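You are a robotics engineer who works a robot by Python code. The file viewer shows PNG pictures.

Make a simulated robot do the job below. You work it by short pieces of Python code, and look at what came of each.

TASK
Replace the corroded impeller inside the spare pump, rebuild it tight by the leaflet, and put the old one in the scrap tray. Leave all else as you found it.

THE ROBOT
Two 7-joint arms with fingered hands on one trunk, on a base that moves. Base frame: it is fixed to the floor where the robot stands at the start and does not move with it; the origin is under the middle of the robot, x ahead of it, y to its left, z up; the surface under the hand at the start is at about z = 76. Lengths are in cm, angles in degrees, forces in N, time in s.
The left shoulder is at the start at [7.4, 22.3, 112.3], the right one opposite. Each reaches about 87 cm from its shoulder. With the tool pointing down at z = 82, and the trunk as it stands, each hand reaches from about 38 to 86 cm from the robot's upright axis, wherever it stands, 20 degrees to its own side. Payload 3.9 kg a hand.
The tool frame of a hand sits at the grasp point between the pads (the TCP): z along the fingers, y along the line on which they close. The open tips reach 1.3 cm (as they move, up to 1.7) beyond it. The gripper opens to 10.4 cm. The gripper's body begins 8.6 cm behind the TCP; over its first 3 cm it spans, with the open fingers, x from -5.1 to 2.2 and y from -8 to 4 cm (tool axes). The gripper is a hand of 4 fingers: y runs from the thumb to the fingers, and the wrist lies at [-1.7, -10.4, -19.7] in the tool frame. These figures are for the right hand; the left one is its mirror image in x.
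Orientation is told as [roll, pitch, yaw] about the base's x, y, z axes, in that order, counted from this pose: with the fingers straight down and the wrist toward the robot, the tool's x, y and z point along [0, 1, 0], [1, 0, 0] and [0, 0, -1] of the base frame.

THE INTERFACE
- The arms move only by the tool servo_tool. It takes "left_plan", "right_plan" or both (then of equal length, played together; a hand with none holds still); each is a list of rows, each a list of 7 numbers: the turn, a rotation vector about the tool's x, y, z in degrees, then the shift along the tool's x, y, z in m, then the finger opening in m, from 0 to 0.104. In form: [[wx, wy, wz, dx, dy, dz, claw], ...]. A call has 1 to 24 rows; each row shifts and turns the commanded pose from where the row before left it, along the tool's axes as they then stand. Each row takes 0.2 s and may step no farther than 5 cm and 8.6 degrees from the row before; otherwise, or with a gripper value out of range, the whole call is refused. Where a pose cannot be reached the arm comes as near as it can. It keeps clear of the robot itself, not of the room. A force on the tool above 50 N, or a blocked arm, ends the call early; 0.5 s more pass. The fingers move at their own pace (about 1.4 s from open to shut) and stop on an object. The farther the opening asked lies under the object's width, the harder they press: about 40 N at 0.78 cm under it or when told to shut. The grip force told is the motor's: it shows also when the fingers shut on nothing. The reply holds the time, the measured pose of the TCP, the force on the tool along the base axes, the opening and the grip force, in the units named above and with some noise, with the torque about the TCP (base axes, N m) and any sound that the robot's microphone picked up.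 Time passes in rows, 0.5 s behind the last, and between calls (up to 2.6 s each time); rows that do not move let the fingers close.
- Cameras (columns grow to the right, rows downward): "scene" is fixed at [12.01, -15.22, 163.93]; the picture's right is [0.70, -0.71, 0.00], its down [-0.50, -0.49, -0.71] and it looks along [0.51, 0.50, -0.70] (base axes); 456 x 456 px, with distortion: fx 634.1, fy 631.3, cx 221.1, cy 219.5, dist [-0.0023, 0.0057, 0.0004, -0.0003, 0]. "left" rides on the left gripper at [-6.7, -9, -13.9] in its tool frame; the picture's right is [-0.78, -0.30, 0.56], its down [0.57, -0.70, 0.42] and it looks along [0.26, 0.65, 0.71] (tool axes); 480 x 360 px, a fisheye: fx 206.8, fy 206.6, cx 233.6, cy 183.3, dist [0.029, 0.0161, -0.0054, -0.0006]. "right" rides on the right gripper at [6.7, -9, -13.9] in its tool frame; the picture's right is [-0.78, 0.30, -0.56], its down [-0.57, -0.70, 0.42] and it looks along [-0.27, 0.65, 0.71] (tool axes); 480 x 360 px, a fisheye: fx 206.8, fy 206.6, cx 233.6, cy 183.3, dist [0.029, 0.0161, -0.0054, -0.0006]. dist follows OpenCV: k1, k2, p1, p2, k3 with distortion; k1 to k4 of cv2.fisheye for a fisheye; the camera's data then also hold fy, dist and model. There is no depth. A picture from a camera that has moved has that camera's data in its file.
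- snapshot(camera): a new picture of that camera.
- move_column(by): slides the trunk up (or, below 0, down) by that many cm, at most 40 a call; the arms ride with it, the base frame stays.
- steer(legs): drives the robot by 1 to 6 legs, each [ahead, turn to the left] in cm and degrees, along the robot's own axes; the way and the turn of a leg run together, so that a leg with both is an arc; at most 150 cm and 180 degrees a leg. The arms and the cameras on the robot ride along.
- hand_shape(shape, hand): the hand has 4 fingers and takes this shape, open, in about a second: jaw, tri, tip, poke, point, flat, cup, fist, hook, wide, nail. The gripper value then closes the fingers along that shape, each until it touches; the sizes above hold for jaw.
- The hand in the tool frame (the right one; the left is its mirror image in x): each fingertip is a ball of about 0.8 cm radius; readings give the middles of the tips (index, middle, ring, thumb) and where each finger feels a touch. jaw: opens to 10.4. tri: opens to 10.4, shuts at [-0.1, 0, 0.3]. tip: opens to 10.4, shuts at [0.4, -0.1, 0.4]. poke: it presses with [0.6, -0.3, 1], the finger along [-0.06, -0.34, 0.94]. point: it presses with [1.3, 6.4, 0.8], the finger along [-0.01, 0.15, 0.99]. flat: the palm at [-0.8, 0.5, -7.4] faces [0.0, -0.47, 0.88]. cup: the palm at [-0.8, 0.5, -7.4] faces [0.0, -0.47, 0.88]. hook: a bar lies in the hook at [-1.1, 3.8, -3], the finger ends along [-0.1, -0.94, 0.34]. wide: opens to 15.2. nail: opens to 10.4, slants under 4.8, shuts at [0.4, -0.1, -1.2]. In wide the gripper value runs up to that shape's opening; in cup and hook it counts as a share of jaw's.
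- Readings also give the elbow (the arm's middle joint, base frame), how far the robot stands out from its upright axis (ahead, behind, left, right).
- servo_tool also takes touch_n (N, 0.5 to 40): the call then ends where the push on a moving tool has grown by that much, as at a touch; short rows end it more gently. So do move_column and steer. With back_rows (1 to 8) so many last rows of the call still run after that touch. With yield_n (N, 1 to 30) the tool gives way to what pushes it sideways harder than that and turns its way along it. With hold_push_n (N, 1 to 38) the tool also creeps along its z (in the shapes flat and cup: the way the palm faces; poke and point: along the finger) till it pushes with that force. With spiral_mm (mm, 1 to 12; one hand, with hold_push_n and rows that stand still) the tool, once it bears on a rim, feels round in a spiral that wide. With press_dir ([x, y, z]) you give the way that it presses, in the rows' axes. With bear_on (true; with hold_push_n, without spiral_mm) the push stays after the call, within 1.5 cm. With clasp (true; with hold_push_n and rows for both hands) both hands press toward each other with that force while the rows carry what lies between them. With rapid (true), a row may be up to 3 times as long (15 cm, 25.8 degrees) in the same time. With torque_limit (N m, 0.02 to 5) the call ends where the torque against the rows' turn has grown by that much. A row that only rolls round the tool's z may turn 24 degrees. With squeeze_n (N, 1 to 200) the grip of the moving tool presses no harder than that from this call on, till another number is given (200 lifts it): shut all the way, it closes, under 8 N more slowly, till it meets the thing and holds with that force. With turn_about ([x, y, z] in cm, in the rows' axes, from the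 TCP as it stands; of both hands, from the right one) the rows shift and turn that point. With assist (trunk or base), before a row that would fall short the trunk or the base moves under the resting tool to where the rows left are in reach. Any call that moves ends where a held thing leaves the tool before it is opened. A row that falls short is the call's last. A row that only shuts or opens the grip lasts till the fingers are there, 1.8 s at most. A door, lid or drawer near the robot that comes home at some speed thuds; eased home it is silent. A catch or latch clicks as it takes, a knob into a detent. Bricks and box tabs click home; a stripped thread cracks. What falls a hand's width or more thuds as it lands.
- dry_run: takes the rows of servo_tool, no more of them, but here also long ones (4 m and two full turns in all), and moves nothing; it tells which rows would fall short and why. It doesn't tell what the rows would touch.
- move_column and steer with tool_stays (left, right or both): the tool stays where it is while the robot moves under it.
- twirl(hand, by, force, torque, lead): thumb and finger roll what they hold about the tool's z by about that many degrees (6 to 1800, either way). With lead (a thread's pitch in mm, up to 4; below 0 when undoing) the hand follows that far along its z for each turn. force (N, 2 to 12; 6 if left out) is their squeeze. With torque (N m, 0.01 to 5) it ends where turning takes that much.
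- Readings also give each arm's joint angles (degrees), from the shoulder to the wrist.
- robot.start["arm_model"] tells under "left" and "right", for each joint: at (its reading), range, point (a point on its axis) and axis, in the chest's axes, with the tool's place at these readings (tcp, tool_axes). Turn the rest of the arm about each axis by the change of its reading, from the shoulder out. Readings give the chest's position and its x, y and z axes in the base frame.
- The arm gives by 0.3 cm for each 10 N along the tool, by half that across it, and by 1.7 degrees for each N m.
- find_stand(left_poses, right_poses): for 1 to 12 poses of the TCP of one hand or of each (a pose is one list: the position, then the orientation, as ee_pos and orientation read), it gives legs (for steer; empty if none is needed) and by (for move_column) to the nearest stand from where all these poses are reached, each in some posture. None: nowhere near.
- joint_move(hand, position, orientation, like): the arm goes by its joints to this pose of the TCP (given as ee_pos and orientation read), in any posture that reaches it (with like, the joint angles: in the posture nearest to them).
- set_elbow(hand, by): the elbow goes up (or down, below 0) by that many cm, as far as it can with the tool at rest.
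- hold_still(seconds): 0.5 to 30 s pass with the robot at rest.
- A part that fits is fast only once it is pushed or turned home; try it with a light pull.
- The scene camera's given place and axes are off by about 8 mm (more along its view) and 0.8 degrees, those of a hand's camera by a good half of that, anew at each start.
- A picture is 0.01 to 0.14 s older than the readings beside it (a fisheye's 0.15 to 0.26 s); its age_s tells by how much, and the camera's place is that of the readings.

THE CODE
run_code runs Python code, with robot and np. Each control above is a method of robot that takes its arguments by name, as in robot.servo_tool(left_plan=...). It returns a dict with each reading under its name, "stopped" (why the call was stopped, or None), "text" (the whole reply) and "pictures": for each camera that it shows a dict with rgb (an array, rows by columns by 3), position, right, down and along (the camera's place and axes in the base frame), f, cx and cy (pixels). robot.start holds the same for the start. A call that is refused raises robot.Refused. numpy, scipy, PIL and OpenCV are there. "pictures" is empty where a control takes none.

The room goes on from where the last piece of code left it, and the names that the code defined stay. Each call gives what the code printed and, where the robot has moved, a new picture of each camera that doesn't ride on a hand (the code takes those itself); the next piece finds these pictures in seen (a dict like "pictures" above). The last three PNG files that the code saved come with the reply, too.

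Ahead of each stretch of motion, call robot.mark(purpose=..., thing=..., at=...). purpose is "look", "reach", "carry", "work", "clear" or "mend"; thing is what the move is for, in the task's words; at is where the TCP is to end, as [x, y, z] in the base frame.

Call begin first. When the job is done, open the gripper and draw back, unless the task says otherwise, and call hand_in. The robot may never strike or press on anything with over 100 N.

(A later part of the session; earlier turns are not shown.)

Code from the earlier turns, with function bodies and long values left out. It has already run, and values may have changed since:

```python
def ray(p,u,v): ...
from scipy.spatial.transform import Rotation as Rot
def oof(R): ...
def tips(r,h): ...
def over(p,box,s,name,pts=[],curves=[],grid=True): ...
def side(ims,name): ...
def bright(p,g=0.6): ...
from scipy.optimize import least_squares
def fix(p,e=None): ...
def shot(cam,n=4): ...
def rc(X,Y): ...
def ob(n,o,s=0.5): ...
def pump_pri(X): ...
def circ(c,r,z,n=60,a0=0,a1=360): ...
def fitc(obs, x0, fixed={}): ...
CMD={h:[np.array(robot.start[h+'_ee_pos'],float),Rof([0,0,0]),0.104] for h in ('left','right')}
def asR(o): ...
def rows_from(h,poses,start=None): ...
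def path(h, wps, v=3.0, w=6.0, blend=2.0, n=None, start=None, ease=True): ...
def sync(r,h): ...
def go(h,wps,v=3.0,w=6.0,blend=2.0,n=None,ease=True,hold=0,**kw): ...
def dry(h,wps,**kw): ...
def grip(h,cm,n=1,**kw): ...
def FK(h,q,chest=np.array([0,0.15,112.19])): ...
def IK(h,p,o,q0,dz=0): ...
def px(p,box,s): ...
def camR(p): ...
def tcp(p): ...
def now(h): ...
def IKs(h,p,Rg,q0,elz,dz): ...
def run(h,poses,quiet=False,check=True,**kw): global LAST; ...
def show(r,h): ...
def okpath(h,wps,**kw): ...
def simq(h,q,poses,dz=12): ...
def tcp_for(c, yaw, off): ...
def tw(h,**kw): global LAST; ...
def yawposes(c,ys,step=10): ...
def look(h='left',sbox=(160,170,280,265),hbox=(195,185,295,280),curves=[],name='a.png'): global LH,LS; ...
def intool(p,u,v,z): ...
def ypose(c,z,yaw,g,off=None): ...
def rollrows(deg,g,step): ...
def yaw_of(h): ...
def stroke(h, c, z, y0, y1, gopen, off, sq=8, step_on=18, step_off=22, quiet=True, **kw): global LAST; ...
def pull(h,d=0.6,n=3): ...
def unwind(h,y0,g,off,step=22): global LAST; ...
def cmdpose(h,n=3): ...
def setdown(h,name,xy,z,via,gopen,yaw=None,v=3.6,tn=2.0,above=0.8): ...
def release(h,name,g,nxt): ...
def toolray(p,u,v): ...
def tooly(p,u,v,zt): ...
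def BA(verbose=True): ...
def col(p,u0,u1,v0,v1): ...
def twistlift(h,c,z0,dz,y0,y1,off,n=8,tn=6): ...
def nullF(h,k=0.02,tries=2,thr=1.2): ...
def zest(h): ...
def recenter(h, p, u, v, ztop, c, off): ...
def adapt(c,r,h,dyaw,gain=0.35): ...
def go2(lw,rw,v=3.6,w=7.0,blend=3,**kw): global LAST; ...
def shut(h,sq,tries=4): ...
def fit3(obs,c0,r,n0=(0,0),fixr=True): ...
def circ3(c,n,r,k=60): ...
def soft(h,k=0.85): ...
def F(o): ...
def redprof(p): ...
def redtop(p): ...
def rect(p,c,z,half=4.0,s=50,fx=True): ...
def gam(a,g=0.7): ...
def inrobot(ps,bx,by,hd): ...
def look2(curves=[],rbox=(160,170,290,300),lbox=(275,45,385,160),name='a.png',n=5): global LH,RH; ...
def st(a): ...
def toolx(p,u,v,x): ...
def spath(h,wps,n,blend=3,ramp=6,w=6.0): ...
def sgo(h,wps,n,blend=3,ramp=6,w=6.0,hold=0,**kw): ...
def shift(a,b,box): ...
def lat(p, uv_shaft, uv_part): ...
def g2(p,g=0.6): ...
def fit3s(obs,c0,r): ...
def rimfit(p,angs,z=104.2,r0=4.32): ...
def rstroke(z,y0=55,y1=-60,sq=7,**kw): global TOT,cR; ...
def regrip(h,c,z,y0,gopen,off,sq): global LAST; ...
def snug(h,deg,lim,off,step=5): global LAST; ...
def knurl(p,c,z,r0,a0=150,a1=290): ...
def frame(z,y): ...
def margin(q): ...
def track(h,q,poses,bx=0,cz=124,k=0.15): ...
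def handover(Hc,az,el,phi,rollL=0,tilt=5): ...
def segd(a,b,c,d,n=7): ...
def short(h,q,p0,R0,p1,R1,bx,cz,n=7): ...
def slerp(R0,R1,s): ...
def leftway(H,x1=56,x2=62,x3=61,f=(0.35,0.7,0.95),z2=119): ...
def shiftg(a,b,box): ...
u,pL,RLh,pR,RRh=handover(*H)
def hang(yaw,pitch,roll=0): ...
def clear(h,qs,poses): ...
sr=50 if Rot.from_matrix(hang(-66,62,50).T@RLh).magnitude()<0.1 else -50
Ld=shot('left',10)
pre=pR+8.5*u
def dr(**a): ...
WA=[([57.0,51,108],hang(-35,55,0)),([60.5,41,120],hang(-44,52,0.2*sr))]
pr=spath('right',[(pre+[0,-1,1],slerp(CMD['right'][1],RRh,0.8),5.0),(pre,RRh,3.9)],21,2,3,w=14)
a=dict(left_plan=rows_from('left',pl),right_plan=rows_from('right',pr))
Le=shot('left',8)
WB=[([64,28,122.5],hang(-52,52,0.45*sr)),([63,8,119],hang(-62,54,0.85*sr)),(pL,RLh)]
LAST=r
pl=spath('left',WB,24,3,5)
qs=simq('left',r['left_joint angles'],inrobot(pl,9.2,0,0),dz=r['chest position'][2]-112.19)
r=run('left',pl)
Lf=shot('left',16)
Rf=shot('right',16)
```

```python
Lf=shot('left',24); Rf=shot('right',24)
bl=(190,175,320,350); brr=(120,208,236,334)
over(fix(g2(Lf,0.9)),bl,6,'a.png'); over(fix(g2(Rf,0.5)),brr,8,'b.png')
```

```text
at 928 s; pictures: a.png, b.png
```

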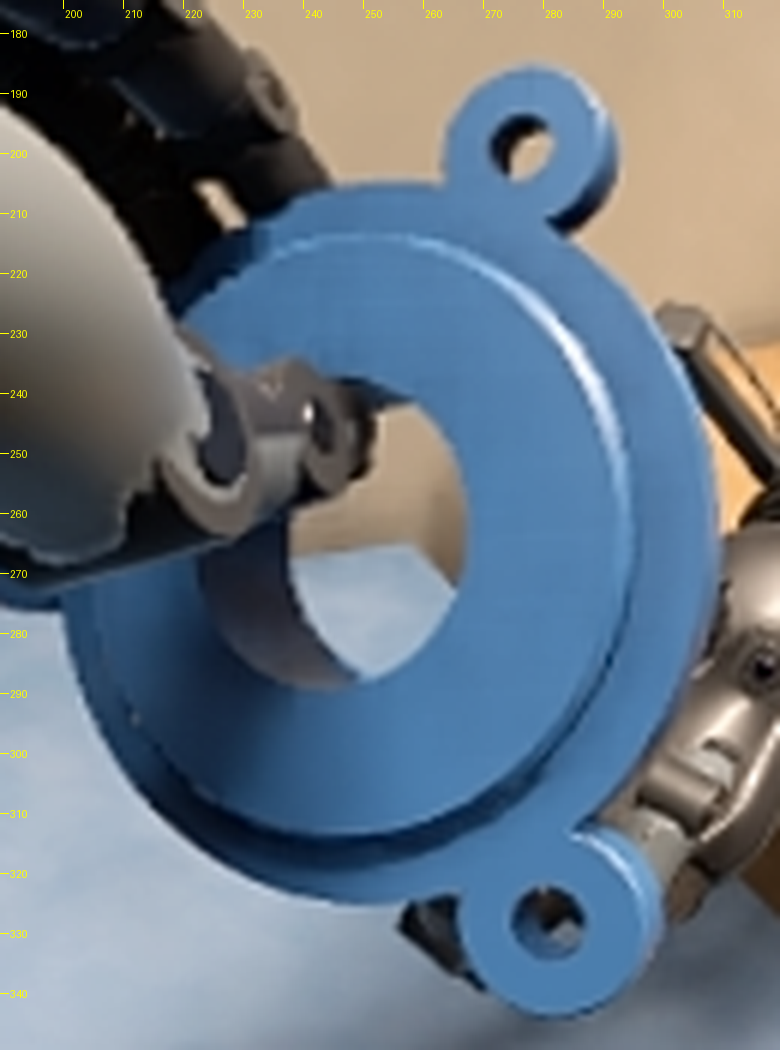

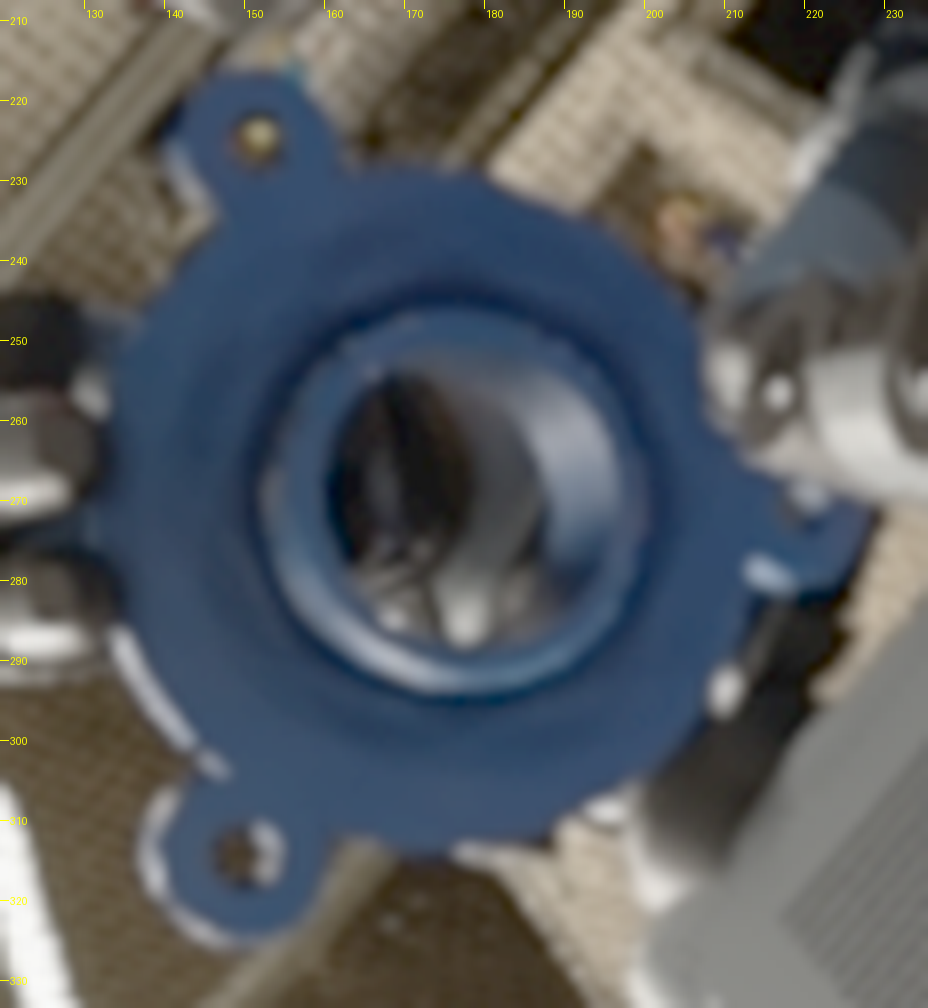

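```python
EARS=np.array([[5.76*np.cos(a),5.76*np.sin(a),0] for a in np.radians([0,120,240])])
def covfit(pts,circs,c0,R0):
    # cover frame: z along the spigot, z=0 the flange's underside; pts: (obs, z) ear holes; circs: (obs list, r, z)
    Pp=[(ray(fix(o[0]),o[1],o[2]),z) for o,z in pts]; Cc=[([ray(fix(o[0]),o[1],o[2]) for o in ob],r,z) for ob,r,z in circs]
    def un(x): return x[:3],Rot.from_rotvec(x[3:6]).as_matrix()@R0
    def res(x):
        c,R=un(x); out=[]
        for (o,d),z in Pp:
            oo=R.T@(o-c); dd=R.T@d; q=oo+dd*(z-oo[2])/dd[2]; k=np.argmin(np.linalg.norm(EARS[:,:2]-q[:2],axis=1)); out+=list(2*(q[:2]-EARS[k,:2]))
        for rays,r,z in Cc:
            for o,d in rays:
                oo=R.T@(o-c); dd=R.T@d; q=oo+dd*(z-oo[2])/dd[2]; out.append(np.hypot(q[0],q[1])-r)
        return out
    s=least_squares(res,[*c0,0,0,0]); return (*un(s.x),np.round(s.fun,2))
def covcurves(c,R,side_='top'):
    L=[circ((0,0),2.07,2.2),circ((0,0),5,0.8,100),circ((0,0),5,0,100)]+[circ(e,0.42,0.8,14) for e in EARS] if side_=='top' else [circ((0,0),2.07,-0.35),circ((0,0),4.08,-0.35,90),circ((0,0),5,0,100)]+[circ(e,0.42,0,14) for e in EARS]
    return [c+l@R.T for l in L]
fl=px(Lf,bl,6); fr=px(Rf,brr,8)
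Lp=[(fl(522,149),0),(fl(548,922),0)]
Lc_=[([fl(*q) for q in [(410,402),(452,450),(468,525),(455,600),(415,655),(365,682),(315,689),(262,672),(220,630),(199,570)]],2.07,-0.35),
     ([fl(*q) for q in [(290,243),(370,236),(460,256),(540,315),(595,400),(617,500),(608,630),(560,735),(470,808),(350,835),(240,815),(160,755),(115,680)]],4.08,-0.35),
     ([fl(*q) for q in [(289,520),(293,570),(312,622),(352,672)]],2.07,2.2)]
Rp=[(fr(262,133),0.8),(fr(252,857),0.8),(fr(812,505),0.8)]
Rc_=[([fr(*q) for q in [(328,480),(345,410),(400,365),(470,355),(545,378),(600,435),(618,510),(600,585),(550,635),(475,657),(400,640),(348,575)]],2.07,2.2)]
pl_,Rl_=now('left'); R0c=frame(Rl_[:,2],Rl_[:,0]); R0c=np.stack([-Rl_[:,1],np.cross(Rl_[:,2],-Rl_[:,1]),Rl_[:,2]],1); c0=pl_-3.6*Rl_[:,1]+0.4*Rl_[:,2]
fits={}
for nm,p_,c_ in (('left',Lp,Lc_),('right',Rp,Rc_),('both',Lp+Rp,Lc_+Rc_)):
    c,R,res=covfit(p_,c_,c0,R0c); fits[nm]=(c,R); print(nm,c,'n',np.round(R[:,2],3),'x',np.round(R[:,0],3),'rms',round(float(np.sqrt((res**2).mean())),3))
c,R=fits['left']; print('left tips in cover frame',np.round((tips(LAST,'left')-c)@R,2))
c,R=fits['both']; print('right tips in cover frame',np.round((tips(LAST,'right')-c)@R,2),'right y',np.round(R.T@CMD['right'][1][:,1],2),'z',np.round(R.T@CMD['right'][1][:,2],2))
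side([over(fix(g2(Lf,0.9)),bl,5,None,curves=covcurves(c,R,'b')),over(fix(g2(Rf,0.5)),brr,7,None,curves=covcurves(c,R))],'a.png')
```

```text
left [ 58.17  -7.24 105.25] n [ 0.42 -0.8  -0.43] x [-0.84 -0.15 -0.53] rms 0.043
right [ 58.13  -7.61 105.2 ] n [ 0.38 -0.85 -0.38] x [-0.84 -0.14 -0.53] rms 0.073
both [ 57.94  -7.21 105.31] n [ 0.4  -0.82 -0.41] x [-0.84 -0.15 -0.52] rms 0.145
left tips in cover frame [[-4.87 -1.63  0.65]
 [-5.06  0.17  0.63]
 [-3.64  2.3  -6.32]
 [-1.32 -0.34  0.3 ]]
right tips in cover frame [[ 2.99  6.43  9.32]
 [ 4.72  5.58  9.28]
 [ 5.27  1.91 15.16]
 [ 1.36  1.18  9.85]] right y [ 0.44  0.9  -0.07] z [-0.06 -0.04 -1.  ]
at 928 s; pictures: a.png
```

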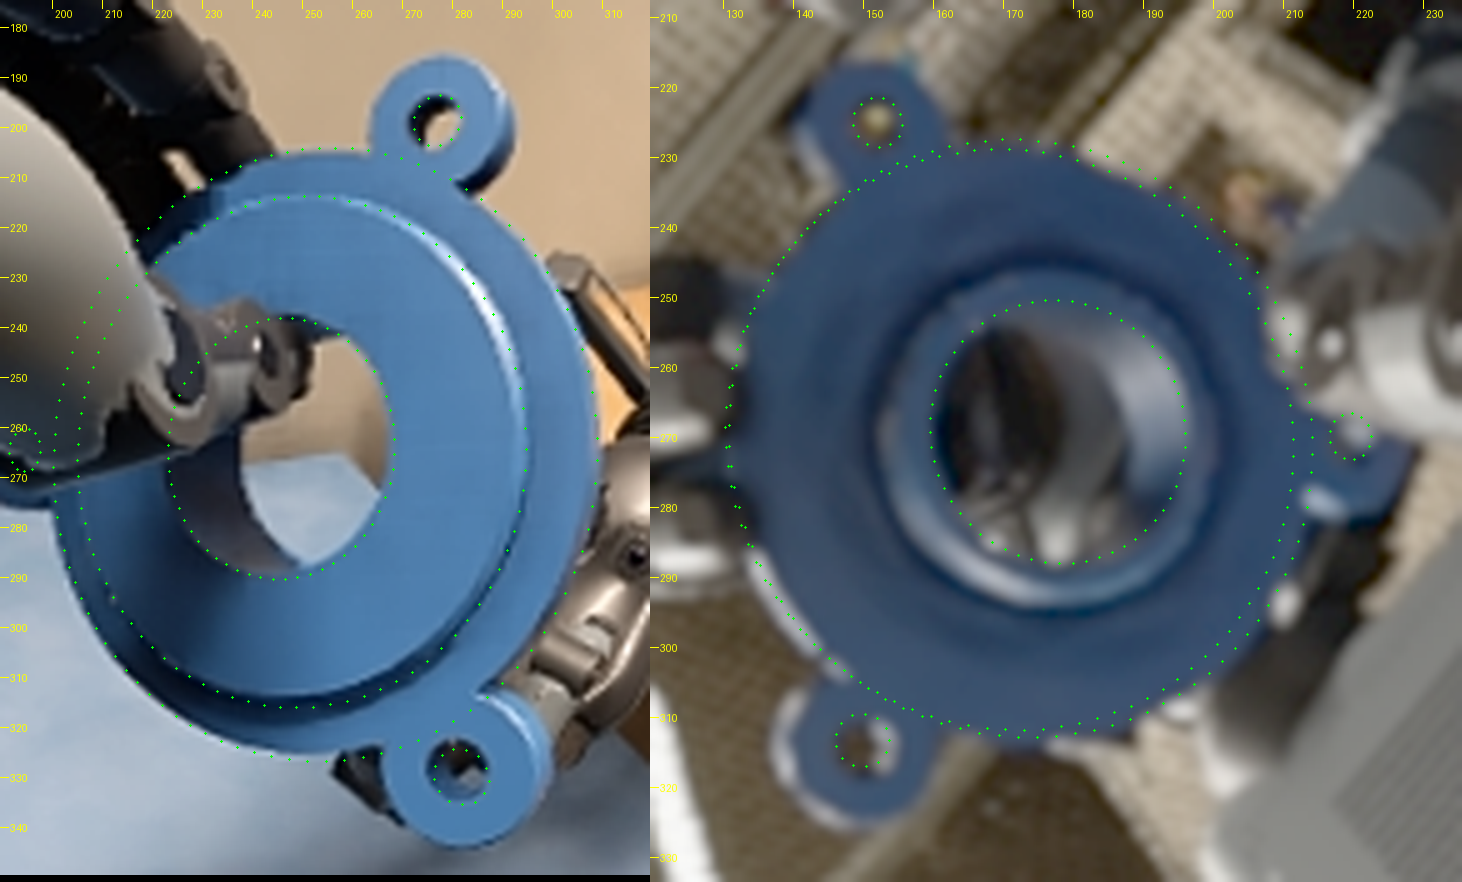

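```python
def rpose(c,R,ang=60,tilt=6,back=0.0,rr=3.75,zz=0.93):
    n=R[:,2]; e=R@np.array([np.cos(np.radians(ang)),np.sin(np.radians(ang)),0]); t=np.radians(tilt)
    Rt=frame(-np.cos(t)*n-np.sin(t)*e,np.cos(t)*e-np.sin(t)*n)
    return c+rr*e+(zz+back)*n+0.08*Rt[:,0],Rt
cC=0.3*fits['left'][0]+0.7*fits['right'][0]; RCv=slerp(fits['left'][1],fits['right'][1],0.3)
p1,R1=rpose(cC,RCv,back=3.2); p0,_=rpose(cC,RCv)
soft('right')
robot.mark(purpose='reach',thing='cover, taken over by the right hand',at=[float(v) for v in p0])
r=go('right',[(p1,R1,3.6)],v=1.3); print(r['right_fingertips'])
Lf=shot('left',24); Rf=shot('right',24)
brr=(130,190,270,335)
over(fix(g2(Lf,0.9)),(190,175,320,360),5.5,'a.png',pts=tips(LAST,'right')); over(fix(g2(Rf,0.5)),brr,7,'b.png')
```

```text
right t 929.1 stop: None pos [59.42, -9.18, 100.0] ori [170.6, 58.9, 105.9] F [0.8, 0.0, 0.2] T [0.0, 0.03, -0.02] w 3.73 gf 0.0 | cmd [ 59.51  -9.29 100.11] | settled [ 59.34  -9.04 100.04] | q [  43   55  -63   72  -22   87 -117]
[[0.91, 2.64, 0.36], [-1.07, 2.68, 0.42], [-2.98, -0.73, -5.33], [0.01, -2.78, 0.23]]
at 929 s; pictures: scene, a.png, b.png
```

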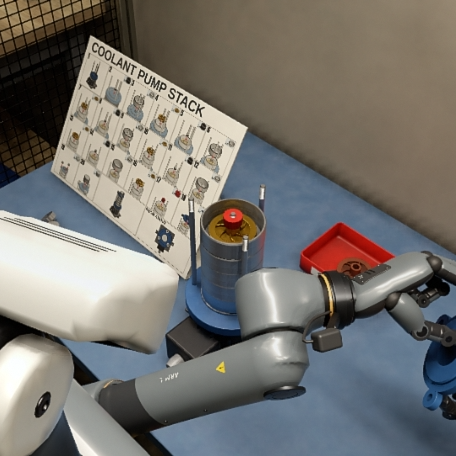

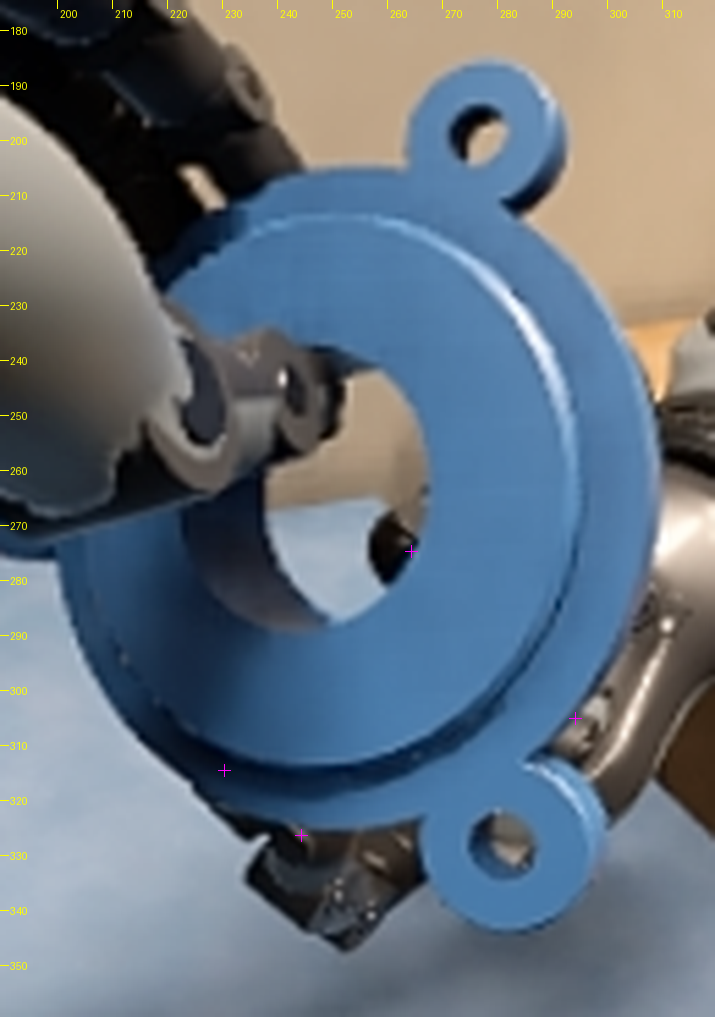

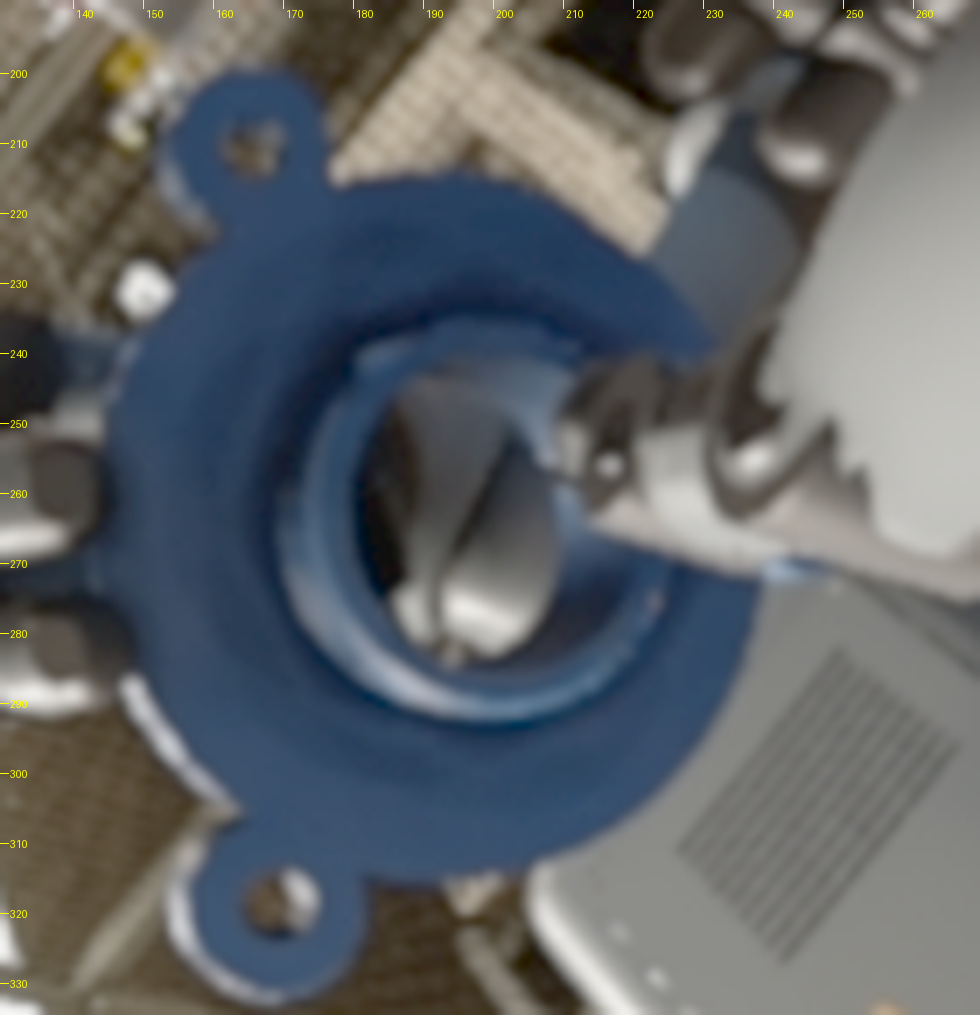

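```python
def covfit_tool(pts,circs,c0,R0,wn=0.0):
    Pp=[(toolray(*o),z) for o,z in pts]; Cc=[([toolray(*o) for o in ob],r,z) for ob,r,z in circs]
    def un(x): return x[:3],Rot.from_rotvec(x[3:6]).as_matrix()@R0
    def res(x):
        c,R=un(x); out=[]
        for (o,d),z in Pp:
            oo=R.T@(o-c); dd=R.T@d; q=oo+dd*(z-oo[2])/dd[2]; k=np.argmin(np.linalg.norm(EARS[:,:2]-q[:2],axis=1)); out+=list(2*(q[:2]-EARS[k,:2]))
        for rays,r,z in Cc:
            for o,d in rays:
                oo=R.T@(o-c); dd=R.T@d; q=oo+dd*(z-oo[2])/dd[2]; out.append(np.hypot(q[0],q[1])-r)
        return out+list(wn*(R[:,2]-R0[:,2]))
    s=least_squares(res,[*c0,0,0,0]); return (*un(s.x),np.round(s.fun,2))
fr=px(Rf,brr,7)
Rp=[(fr(258,150),0.8),(fr(281,903),0.8)]
Rc_=[([fr(*q) for q in [(352,500),(365,440),(400,385),(460,358),(520,360),(620,640),(560,675),(495,682),(430,660),(378,600)]],2.07,2.2),
     ([fr(*q) for q in [(440,375),(500,405),(545,470),(560,540),(545,610),(510,650)]],2.07,-0.35),
     ([fr(*q) for q in [(470,172),(560,205),(650,262),(708,345),(758,650),(720,740),(650,812),(560,862)]],5.0,0.8),
     ([fr(*q) for q in [(105,430),(125,685),(175,770),(140,330),(190,260)]],5.0,0.0)]
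pr_,Rr_=now('right'); tp=np.array(LAST['right_fingertips'])
for wn in (0,30):
    ct,Rt,res=covfit_tool(Rp,Rc_,Rr_.T@(cC-pr_),Rr_.T@fits['left'][1],wn)
    print(wn,'cover in tool',ct,'n',np.round(Rt[:,2],3),'rms',round(float(np.sqrt((res**2).mean())),3)); print('  tips in cover',np.round((tp-ct)@Rt,2).tolist(),'world',pr_+Rr_@ct)
print(res)
print('by left fit',np.round((tips(LAST,'right')-fits['left'][0])@fits['left'][1],2).tolist())
```

```text
0 cover in tool [ 0.   -3.4   4.97] n [ 0.   -0.05 -1.  ] rms 0.076
  tips in cover [[2.23, 5.94, 4.27], [3.99, 5.01, 4.21], [4.17, 1.38, 10.13], [0.42, 0.77, 4.7]] world [ 57.89  -6.92 105.48]
30 cover in tool [-0.03 -3.37  5.03] n [ 0.02 -0.09 -1.  ] rms 0.086
  tips in cover [[2.35, 6.0, 4.15], [4.1, 5.07, 4.05], [4.45, 1.55, 10.03], [0.53, 0.85, 4.73]] world [ 57.83  -6.87 105.48]
[ 0.02  0.11  0.12  0.08 -0.04  0.01  0.1   0.07  0.03  0.21  0.11  0.04
  0.01 -0.08  0.12 -0.01 -0.15 -0.11  0.03  0.08  0.01 -0.09 -0.06 -0.21
  0.    0.07  0.   -0.04 -0.09  0.    0.1   0.02  0.11 -0.03  0.04 -0.  ]
by left fit [[2.5, 5.88, 3.76], [4.24, 4.93, 3.66], [4.57, 1.41, 9.64], [0.62, 0.75, 4.35]]
at 929 s; pictures: none, as the robot has not moved
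```

```python
cL,RLc=fits['left']; n=RLc[:,2]; e=RLc@np.array([np.cos(np.radians(59)),np.sin(np.radians(59)),0])
P=CMD['right'][0]-3.62*n-0.05*e
r=go('right',[(P,)],v=0.4,ease=False,touch_n=3)
print('left F',r['left_wrist_force'],r.get('left_touch'))
Lg=shot('left',12); Rg=shot('right',12)
side([over(fix(g2(Lg,0.8)),(190,175,320,360),4.4,None,pts=tips(LAST,'right')),over(fix(g2(Rg,0.5)),(150,170,290,330),5,None,pts=tips(LAST,'right'))],'a.png')
print('tips by left fit',np.round((tips(LAST,'right')-cL)@RLc,2).tolist())
```

```text
right t 931.5 stop: None pos [58.0, -6.42, 101.56] ori [170.4, 59.0, 105.8] F [0.3, 0.5, 0.1] T [0.01, 0.04, 0.02] w 3.73 gf 0.0 | cmd [ 58.01  -6.42 101.71] | settled [ 58.02  -6.53 101.79] | q [  42   56  -61   79  -22   81 -114]
left F [0.0, 0.1, -3.3] [[-0.66, 1.25, 0.41], [0.95, 1.24, 0.37], None, [0.02, -1.51, 0.24]]
tips by left fit [[2.44, 5.83, 0.29], [4.18, 4.88, 0.19], [4.5, 1.36, 6.18], [0.57, 0.7, 0.87]]
at 931 s; pictures: scene, a.png
```

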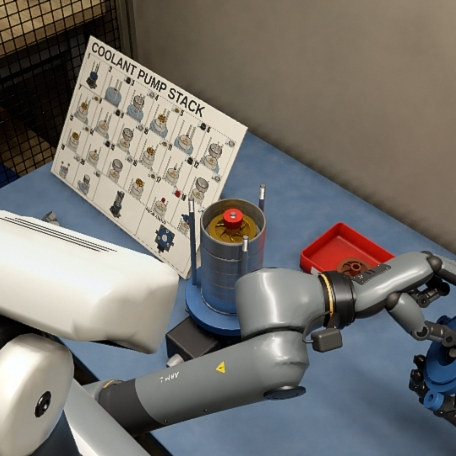

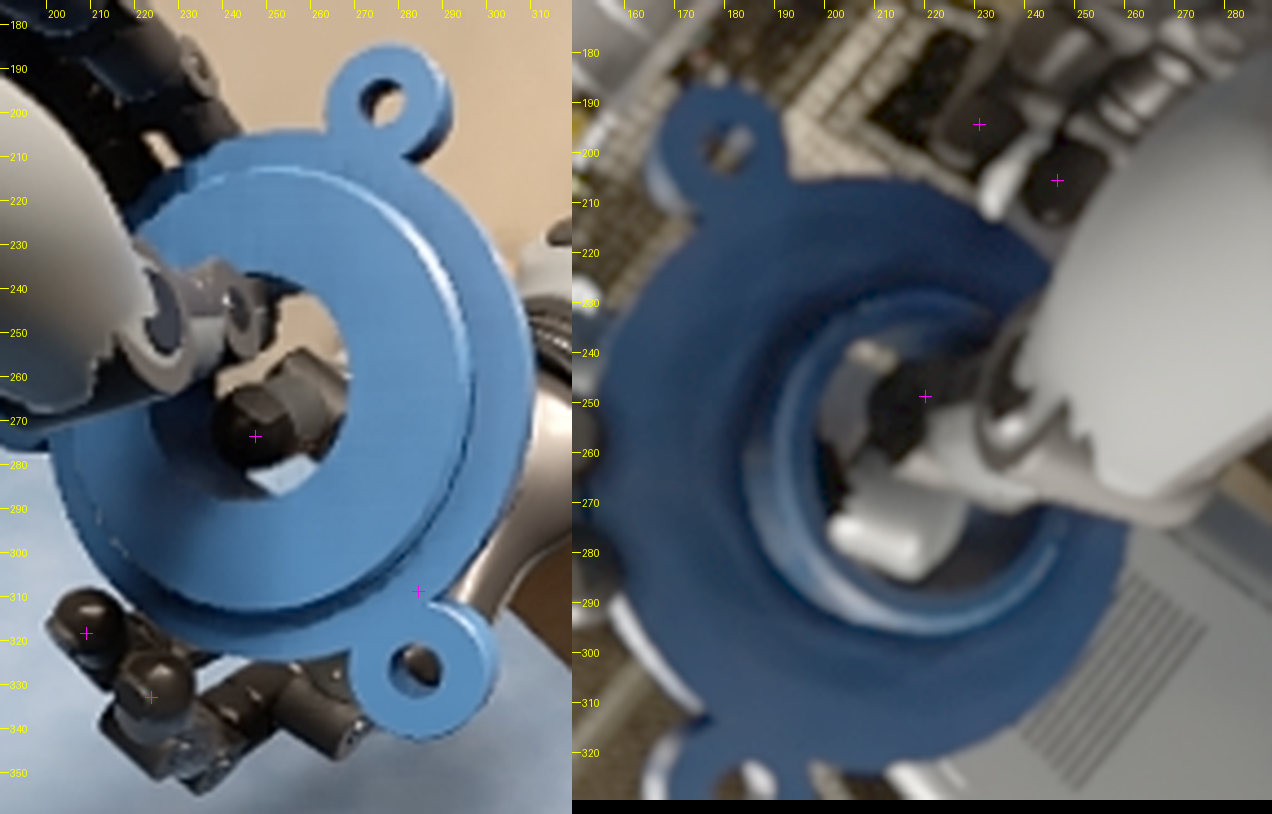

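```python
r=shut('right',10)
print('left F',r['left_mean force'],r.get('left_touch'),r['left_wrist_torque'])
Lg=shot('left',12); Rg=shot('right',12)
side([over(fix(g2(Lg,0.8)),(190,175,320,360),4.4,None,pts=tips(LAST,'right')),over(fix(g2(Rg,0.5)),(150,170,290,330),5,None,pts=tips(LAST,'right'))],'a.png')
over(fix(g2(Lg,0.7)),(195,290,260,350),14,'b.png')
print('tips by left fit',np.round((tips(LAST,'right')-cL)@RLc,2).tolist())
```

```text
right t 935.0 stop: None pos [58.02, -6.31, 101.6] ori [170.5, 58.9, 105.7] F [-0.4, 1.0, 0.3] T [-0.04, -0.01, 0.02] w 2.26 gf 7.3 | cmd [ 58.01  -6.42 101.71] | settled [ 58.05  -6.4  101.71] | q [  43   56  -61   80  -22   81 -114]
   > right_mean force: [-0.34, 0.42, 0.32]
   > right_touch: [[0.77, 1.19, 0.4], [-0.91, 1.18, 0.43], -, [-0.02, -1.52, 0.24]]
   tips [[0.8, 1.81, 0.44], [-1.1, 1.87, 0.35], [-2.89, -0.46, -6.41], [-0.06, -2.24, 0.23]]
left F [0.49, -0.84, -4.26] [[-0.68, 1.33, 0.41], [1.02, 1.24, 0.42], None, [0.01, -1.47, 0.35]] [0.03, -0.06, -0.02]
tips by left fit [[2.07, 5.1, 0.18], [3.75, 4.21, 0.23], [4.58, 1.75, 7.12], [0.84, 1.17, 0.73]]
at 935 s; pictures: scene, a.png, b.png
```

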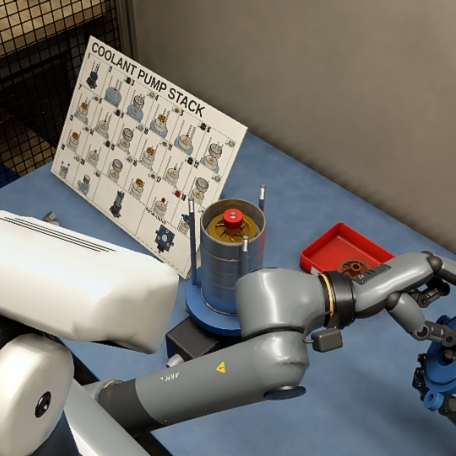

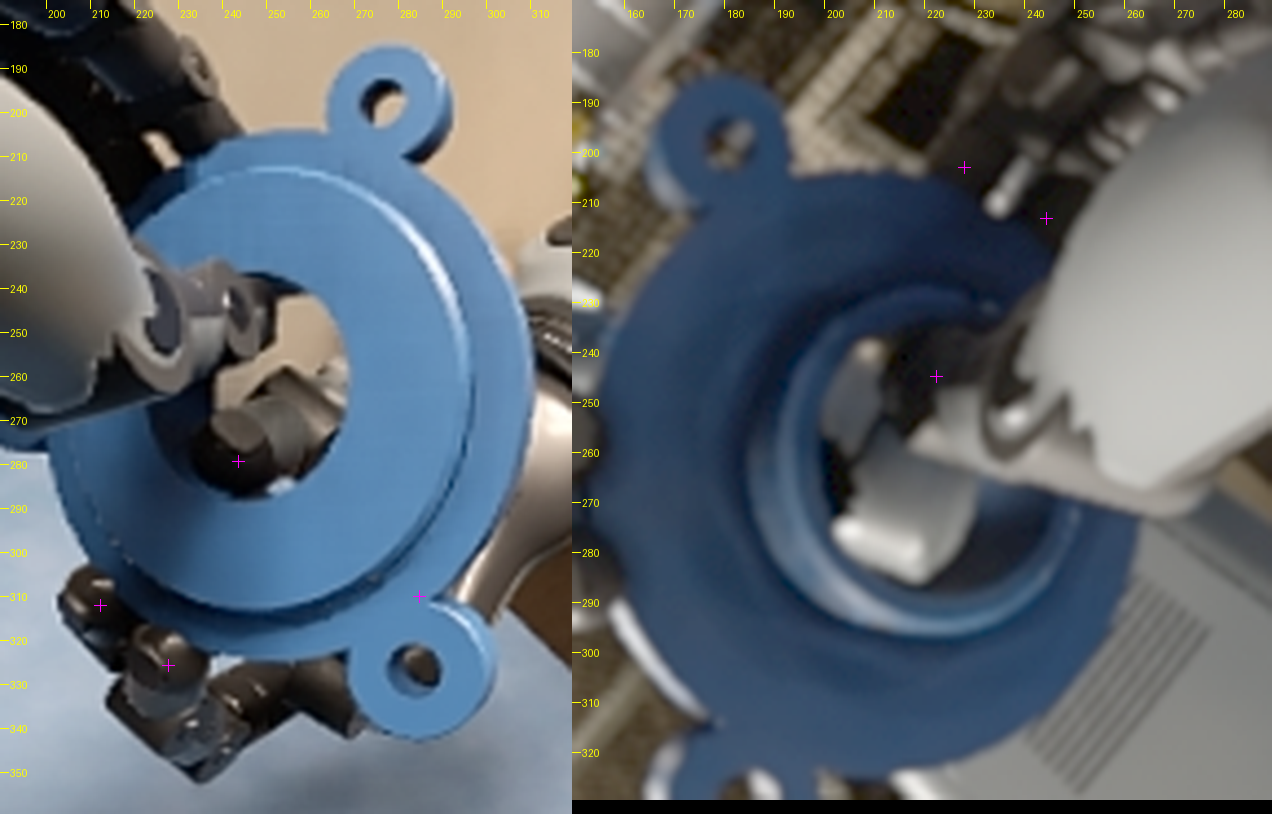

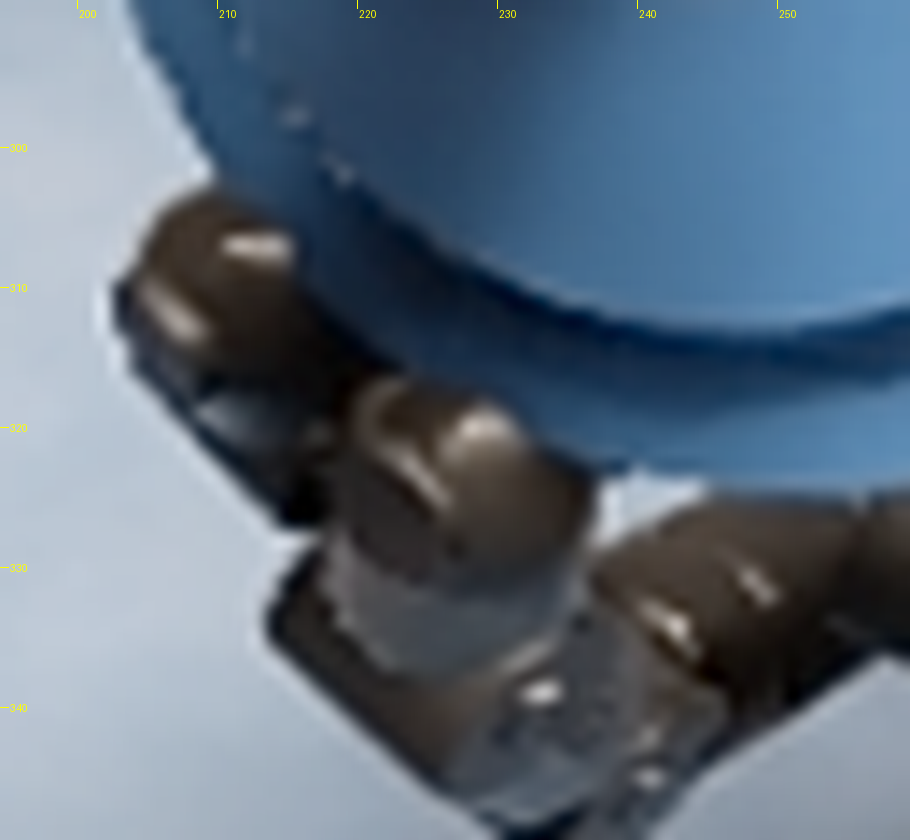

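```python
P=CMD['right'][0]+0.28*n
r=go('right',[(CMD['right'][0],None,3.0)],n=1,quiet=True)
r=go('right',[(P,None,3.0)],n=1,quiet=True)
r=shut('right',26)
print('left F',r['left_mean force'],r.get('left_touch'),r['left_wrist_torque'])
Lg=shot('left',12); Rg=shot('right',12)
side([over(fix(g2(Lg,0.8)),(190,175,320,360),4.4,None,pts=tips(LAST,'right')),over(fix(g2(Rg,0.5)),(150,170,290,330),5,None,pts=tips(LAST,'right'))],'a.png')
over(fix(g2(Lg,0.7)),(195,290,260,350),14,'b.png')
print('tips by left fit',np.round((tips(LAST,'right')-cL)@RLc,2).tolist())
```

```text
right t 938.3 stop: None pos [58.04, -6.72, 101.5] ori [170.4, 59.0, 105.9] F [0.5, 0.1, 0.8] T [-0.04, 0.05, -0.01] w 1.84 gf 26.1 | cmd [ 58.12  -6.64 101.59] | settled [ 58.03  -6.75 101.67] | q [  42   56  -61   79  -22   82 -114]
   > right_mean force: [0.26, -0.05, 0.53]
   > right_touch: [[0.81, 1.29, 0.44], [-1.02, 1.3, 0.52], -, [-0.08, -1.5, 0.27]]
   tips [[0.81, 1.71, 0.39], [-1.09, 1.69, 0.39], [-2.97, -0.69, -6.1], [0.03, -1.99, 0.3]]
left F [-0.19, 0.11, -5.11] [[-0.7, 1.29, 0.39], [1.01, 1.27, 0.41], None, [0.03, -1.5, 0.28]] [0.03, -0.14, -0.02]
tips by left fit [[2.12, 4.86, 0.62], [3.76, 3.9, 0.59], [4.59, 1.34, 7.23], [0.98, 1.27, 1.01]]
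at 938 s; pictures: scene, a.png, b.png
```

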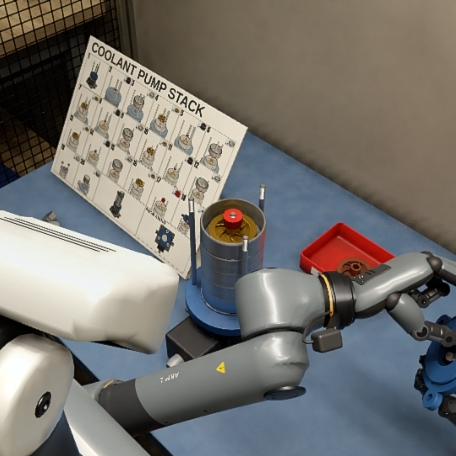

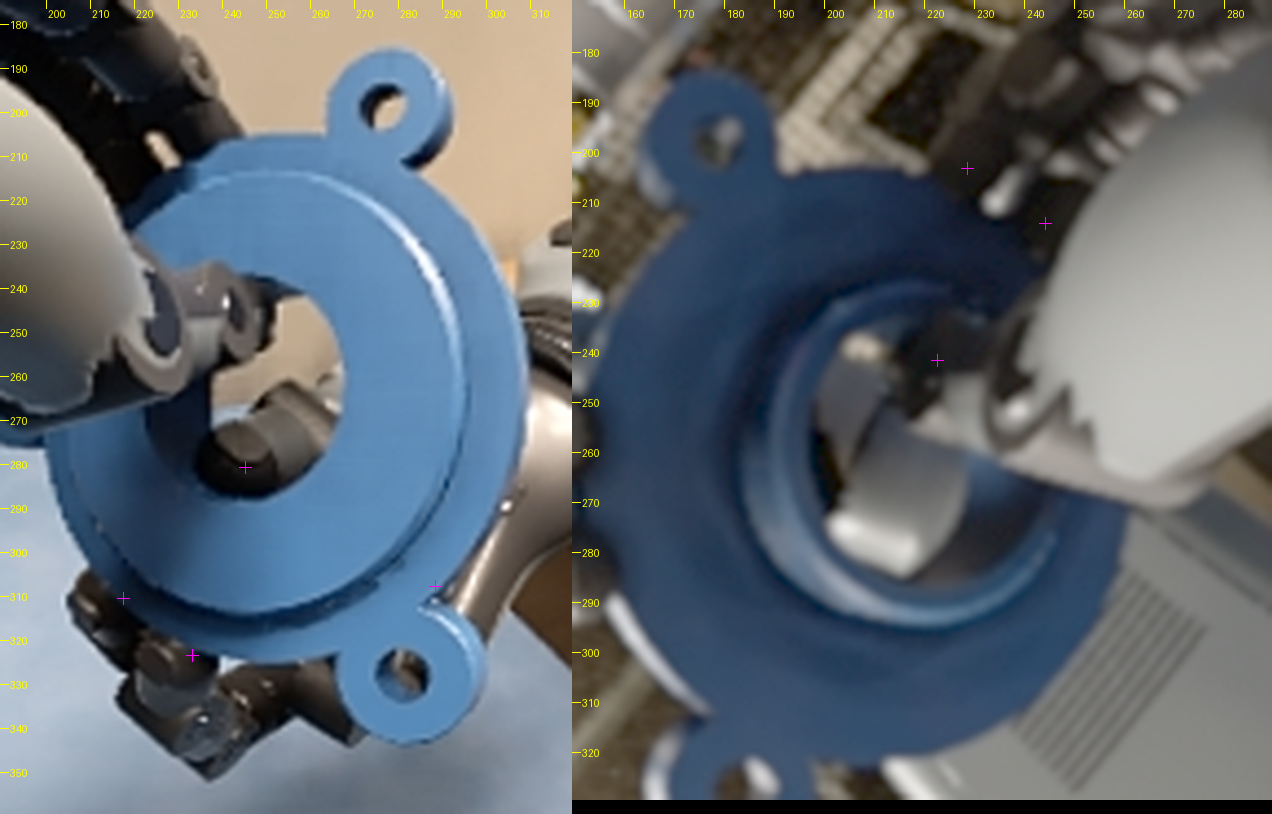

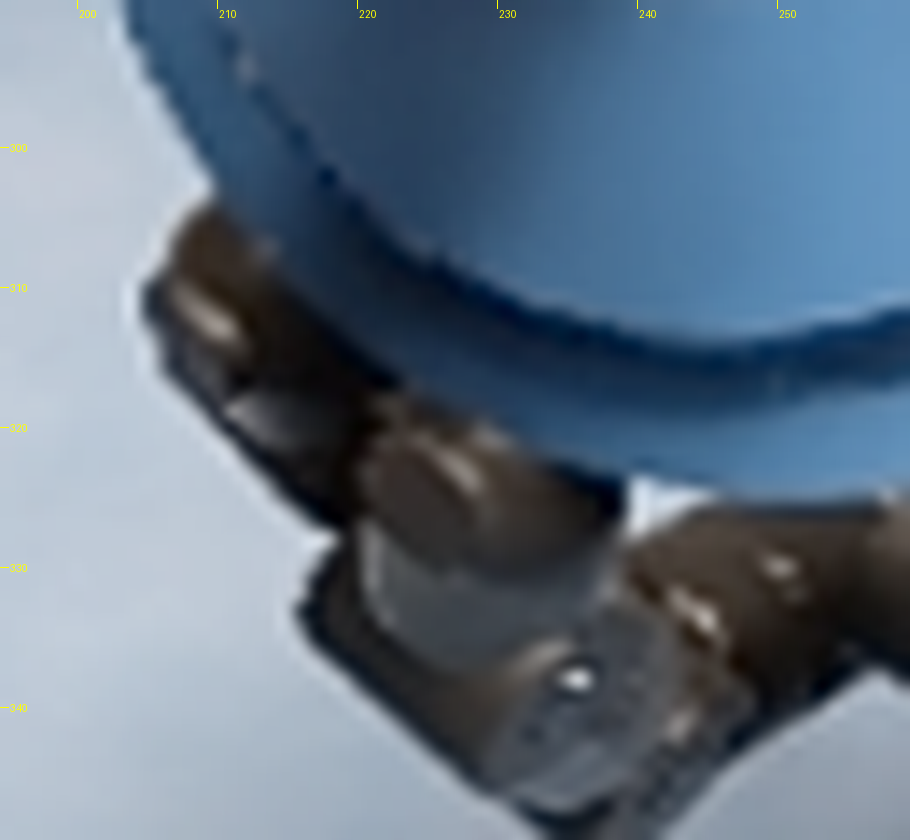

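```python
robot.mark(purpose='clear',thing='cover, now in the right hand',at=[float(v) for v in CMD['left'][0]-8*n])
r=grip('left',3.2,n=3)
print('right F',r['right_mean force'],r.get('right_touch'),r['right_fingertips'])
Lh=shot('left',12); Rh=shot('right',12)
side([over(fix(g2(Rg,0.5)),(150,170,290,330),5,None),over(fix(g2(Rh,0.5)),(150,170,290,330),5,None)],'a.png')
side([over(fix(g2(Lg,0.8)),(190,175,320,360),4.4,None),over(fix(g2(Lh,0.8)),(190,175,320,360),4.4,None)],'b.png')
```

```text
left t 939.9 stop: None pos [60.69, -7.21, 107.58] ori [-55.2, -34.4, 2.6] F [0.8, -1.2, -0.4] T [0.02, 0.0, 0.02] w 3.22 gf 0.1 | cmd [ 60.99  -7.56 107.34] | settled [ 60.89  -7.15 107.48] | q [  9  13 -38 130  -1 -41  59]
   > left_mean force: [-0.08, -0.18, -1.54]
right F [0.21, 0.42, 0.15] [[0.82, 1.35, 0.46], [-1.03, 1.32, 0.34], None, [-0.09, -1.38, 0.37]] [[0.81, 1.71, 0.39], [-1.08, 1.81, 0.46], [-3.01, -0.51, -6.41], [-0.13, -1.95, 0.33]]
at 940 s; pictures: scene, a.png, b.png
```

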